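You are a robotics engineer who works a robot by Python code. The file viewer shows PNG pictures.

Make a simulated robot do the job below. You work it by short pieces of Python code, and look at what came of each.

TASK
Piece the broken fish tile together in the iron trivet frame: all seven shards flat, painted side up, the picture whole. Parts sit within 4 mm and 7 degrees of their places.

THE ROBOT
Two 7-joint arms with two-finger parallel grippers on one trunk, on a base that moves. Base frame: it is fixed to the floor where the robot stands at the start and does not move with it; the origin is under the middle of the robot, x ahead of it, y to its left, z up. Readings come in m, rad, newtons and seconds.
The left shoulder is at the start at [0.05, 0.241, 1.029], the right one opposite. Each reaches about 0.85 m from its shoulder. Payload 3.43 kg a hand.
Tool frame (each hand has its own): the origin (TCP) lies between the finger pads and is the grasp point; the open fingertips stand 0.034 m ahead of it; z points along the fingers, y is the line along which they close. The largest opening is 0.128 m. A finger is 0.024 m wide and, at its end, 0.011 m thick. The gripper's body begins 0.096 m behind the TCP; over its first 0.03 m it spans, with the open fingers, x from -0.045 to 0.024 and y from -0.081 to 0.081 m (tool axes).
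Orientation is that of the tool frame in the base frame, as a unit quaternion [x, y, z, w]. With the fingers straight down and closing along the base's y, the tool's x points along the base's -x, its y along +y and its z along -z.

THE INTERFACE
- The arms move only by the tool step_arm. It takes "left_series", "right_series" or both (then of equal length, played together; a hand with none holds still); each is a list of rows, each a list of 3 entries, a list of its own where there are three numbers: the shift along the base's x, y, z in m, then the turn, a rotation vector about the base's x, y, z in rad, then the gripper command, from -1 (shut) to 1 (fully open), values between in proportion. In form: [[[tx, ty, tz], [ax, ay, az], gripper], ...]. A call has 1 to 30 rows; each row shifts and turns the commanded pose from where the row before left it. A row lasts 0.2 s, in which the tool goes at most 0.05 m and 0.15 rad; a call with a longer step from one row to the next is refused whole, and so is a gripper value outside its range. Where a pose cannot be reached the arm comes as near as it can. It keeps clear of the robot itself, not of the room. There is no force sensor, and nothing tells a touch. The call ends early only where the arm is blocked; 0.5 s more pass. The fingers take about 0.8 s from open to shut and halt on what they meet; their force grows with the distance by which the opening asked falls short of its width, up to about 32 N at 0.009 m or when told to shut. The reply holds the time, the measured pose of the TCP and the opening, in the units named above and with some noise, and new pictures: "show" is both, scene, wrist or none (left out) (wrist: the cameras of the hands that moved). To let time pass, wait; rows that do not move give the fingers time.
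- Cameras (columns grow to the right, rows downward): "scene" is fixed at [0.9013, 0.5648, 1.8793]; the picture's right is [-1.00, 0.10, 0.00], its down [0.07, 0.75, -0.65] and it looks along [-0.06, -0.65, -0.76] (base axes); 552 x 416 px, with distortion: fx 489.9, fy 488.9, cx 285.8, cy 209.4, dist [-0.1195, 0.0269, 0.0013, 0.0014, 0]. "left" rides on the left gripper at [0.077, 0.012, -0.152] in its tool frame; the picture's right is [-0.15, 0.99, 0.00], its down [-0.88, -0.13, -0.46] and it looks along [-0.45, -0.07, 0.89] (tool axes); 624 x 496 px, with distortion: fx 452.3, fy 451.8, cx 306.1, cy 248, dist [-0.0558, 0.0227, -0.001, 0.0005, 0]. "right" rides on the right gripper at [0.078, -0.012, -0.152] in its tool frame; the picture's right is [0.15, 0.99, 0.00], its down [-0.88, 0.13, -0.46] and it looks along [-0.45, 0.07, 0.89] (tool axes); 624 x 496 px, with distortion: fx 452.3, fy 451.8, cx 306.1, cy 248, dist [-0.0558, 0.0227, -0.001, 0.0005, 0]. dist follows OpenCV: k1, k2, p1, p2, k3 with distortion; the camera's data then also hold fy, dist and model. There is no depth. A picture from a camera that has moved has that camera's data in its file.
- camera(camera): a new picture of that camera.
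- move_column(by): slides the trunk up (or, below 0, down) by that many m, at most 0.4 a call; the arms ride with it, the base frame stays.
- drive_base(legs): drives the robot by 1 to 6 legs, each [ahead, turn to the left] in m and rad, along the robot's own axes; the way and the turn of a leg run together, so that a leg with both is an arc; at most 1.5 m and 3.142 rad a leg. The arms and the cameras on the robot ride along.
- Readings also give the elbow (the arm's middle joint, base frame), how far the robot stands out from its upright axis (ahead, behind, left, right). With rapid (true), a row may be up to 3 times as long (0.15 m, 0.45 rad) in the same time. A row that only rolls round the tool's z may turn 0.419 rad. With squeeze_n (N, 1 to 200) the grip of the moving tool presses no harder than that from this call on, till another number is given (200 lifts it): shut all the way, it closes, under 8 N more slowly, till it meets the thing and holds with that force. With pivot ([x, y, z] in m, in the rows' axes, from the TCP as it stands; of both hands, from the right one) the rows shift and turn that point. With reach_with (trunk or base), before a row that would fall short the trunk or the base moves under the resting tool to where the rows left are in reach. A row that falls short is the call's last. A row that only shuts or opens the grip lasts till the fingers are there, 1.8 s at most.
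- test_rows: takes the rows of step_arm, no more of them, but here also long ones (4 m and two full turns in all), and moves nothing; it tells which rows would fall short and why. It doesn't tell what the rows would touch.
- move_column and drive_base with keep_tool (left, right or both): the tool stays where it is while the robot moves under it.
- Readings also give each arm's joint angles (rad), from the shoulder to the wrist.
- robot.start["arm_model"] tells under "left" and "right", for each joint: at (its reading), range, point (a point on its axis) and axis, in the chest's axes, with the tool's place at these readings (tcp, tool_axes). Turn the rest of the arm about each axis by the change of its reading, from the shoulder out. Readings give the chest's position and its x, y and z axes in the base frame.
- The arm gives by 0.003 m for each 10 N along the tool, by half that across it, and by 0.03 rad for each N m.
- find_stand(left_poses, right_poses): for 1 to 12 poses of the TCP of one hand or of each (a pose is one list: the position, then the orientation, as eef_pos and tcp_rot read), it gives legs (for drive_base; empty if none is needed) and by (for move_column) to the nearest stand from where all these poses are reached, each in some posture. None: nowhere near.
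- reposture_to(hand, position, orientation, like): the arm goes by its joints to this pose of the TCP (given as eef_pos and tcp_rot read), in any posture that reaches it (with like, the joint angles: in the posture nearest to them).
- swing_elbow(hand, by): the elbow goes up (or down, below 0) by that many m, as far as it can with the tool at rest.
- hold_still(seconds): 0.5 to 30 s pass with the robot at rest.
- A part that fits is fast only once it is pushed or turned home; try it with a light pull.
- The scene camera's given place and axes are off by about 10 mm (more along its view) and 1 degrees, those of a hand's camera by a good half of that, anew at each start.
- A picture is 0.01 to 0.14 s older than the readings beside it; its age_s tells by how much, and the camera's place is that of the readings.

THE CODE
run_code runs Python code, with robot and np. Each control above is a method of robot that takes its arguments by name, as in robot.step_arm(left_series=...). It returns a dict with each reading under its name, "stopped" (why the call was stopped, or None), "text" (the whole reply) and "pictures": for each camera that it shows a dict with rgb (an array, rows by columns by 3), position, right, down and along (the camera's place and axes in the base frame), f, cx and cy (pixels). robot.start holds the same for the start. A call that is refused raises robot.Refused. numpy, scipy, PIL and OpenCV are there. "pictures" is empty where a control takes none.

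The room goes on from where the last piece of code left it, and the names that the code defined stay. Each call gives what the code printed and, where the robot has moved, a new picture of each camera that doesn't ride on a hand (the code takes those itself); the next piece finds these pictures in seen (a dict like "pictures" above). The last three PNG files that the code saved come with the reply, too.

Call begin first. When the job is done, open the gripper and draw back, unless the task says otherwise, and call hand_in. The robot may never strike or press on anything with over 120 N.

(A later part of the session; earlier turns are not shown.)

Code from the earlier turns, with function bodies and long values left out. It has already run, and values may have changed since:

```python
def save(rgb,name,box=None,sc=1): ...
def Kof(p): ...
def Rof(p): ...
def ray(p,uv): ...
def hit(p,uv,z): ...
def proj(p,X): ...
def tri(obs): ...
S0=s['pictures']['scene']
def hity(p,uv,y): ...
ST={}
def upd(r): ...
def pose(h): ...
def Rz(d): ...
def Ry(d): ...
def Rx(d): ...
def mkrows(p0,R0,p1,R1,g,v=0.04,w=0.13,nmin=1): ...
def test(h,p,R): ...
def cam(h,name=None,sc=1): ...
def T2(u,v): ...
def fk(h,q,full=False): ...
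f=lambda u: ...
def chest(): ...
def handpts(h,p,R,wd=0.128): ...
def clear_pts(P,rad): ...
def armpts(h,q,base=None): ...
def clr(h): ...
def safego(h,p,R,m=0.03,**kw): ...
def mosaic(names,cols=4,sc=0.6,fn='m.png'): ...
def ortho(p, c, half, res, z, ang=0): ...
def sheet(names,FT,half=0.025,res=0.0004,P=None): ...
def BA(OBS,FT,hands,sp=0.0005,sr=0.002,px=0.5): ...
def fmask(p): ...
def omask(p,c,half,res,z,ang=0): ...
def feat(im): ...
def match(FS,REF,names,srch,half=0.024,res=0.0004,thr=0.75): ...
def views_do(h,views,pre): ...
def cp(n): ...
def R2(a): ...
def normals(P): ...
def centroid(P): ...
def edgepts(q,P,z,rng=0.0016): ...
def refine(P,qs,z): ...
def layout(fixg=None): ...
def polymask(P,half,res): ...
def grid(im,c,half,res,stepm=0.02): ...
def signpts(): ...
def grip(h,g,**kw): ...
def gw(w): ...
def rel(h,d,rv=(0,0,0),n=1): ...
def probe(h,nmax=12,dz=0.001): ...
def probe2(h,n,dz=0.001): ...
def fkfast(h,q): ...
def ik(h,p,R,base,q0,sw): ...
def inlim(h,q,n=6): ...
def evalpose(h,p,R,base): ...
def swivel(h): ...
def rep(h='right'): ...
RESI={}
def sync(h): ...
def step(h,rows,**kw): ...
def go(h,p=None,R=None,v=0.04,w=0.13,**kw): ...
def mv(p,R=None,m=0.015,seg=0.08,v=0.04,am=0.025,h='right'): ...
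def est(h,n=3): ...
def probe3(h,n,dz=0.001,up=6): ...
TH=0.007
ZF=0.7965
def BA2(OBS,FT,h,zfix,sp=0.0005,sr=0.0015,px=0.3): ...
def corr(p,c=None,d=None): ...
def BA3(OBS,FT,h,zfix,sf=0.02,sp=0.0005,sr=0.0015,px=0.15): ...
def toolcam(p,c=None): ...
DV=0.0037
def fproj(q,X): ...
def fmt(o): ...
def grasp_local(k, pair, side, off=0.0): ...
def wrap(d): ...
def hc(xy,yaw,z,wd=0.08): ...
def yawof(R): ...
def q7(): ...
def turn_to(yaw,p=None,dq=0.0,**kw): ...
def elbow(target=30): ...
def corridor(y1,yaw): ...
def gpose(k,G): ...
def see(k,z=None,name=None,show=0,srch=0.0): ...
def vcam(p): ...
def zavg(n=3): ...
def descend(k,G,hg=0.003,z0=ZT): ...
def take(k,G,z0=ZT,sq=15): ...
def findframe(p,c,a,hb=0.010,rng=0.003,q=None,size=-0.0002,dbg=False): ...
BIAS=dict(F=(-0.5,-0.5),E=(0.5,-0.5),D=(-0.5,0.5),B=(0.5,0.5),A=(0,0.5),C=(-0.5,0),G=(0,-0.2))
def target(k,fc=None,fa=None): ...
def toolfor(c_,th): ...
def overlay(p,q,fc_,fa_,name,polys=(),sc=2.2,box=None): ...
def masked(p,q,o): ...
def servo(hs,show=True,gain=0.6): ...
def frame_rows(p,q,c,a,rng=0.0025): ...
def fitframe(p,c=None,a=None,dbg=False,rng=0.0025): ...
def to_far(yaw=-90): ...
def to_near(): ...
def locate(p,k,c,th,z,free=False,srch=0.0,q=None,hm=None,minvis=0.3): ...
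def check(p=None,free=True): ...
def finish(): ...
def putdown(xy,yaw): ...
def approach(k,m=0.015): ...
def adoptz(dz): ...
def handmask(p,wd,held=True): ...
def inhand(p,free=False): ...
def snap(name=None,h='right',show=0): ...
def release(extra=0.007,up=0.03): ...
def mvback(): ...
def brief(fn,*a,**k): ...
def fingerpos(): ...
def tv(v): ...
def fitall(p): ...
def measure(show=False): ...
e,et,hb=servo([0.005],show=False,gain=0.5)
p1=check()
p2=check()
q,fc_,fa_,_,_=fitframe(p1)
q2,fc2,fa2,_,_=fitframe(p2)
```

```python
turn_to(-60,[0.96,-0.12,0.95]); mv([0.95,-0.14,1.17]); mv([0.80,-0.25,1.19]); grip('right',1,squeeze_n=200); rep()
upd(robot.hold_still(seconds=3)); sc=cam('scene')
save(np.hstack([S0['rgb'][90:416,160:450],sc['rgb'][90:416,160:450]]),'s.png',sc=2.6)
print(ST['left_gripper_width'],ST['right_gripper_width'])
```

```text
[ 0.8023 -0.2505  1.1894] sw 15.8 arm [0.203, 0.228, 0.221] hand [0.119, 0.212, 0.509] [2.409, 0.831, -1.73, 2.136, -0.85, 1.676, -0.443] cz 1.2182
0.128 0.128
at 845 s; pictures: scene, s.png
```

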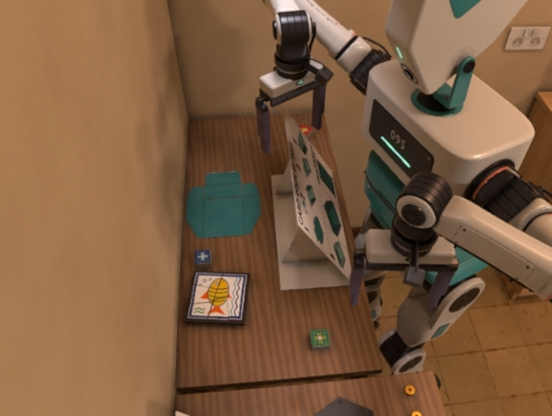

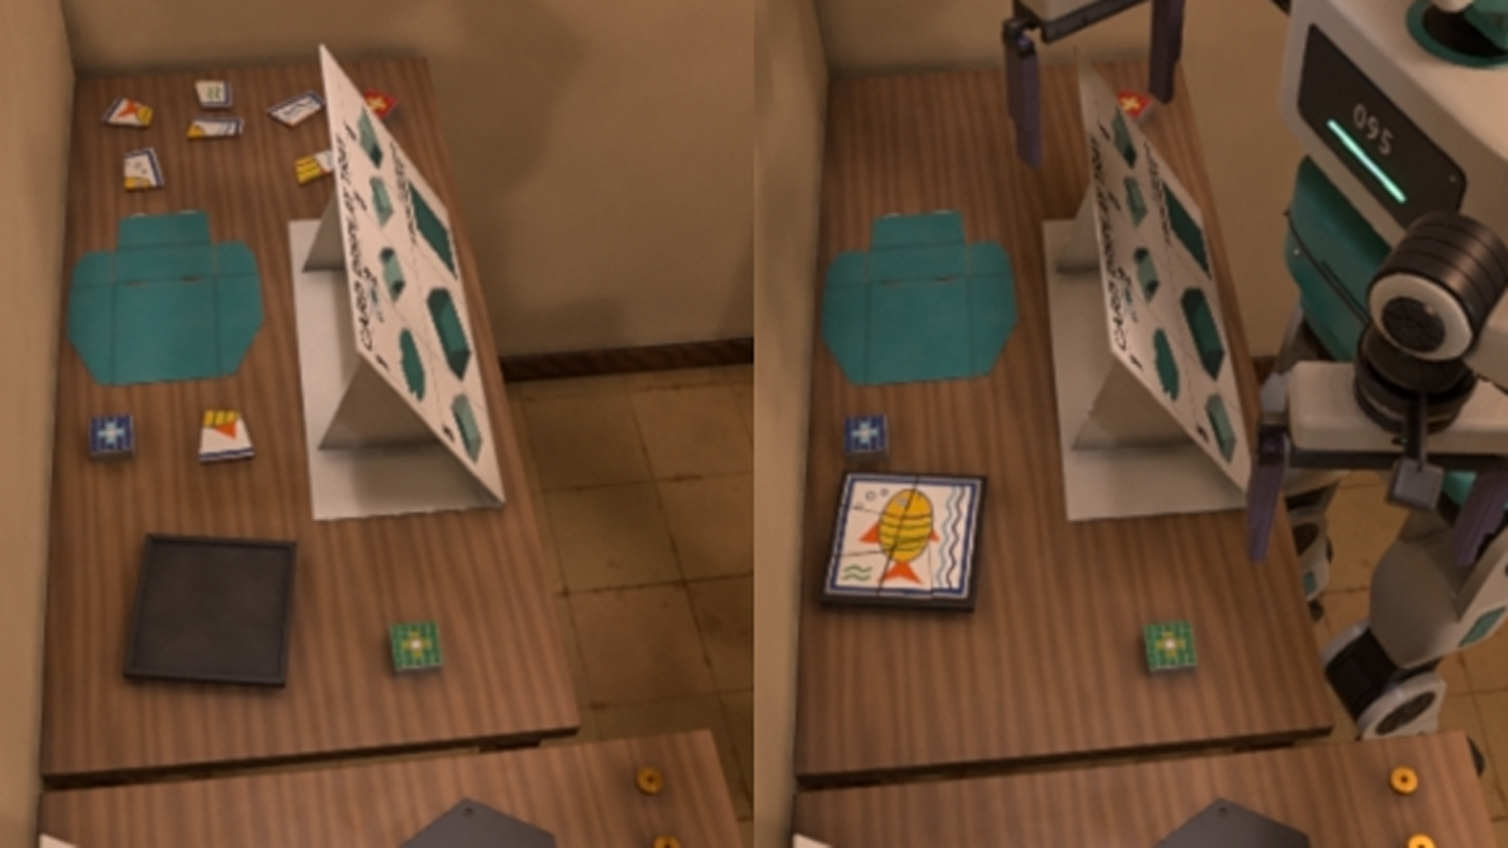

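Request:
hand_in()

```text
Handed in.
```

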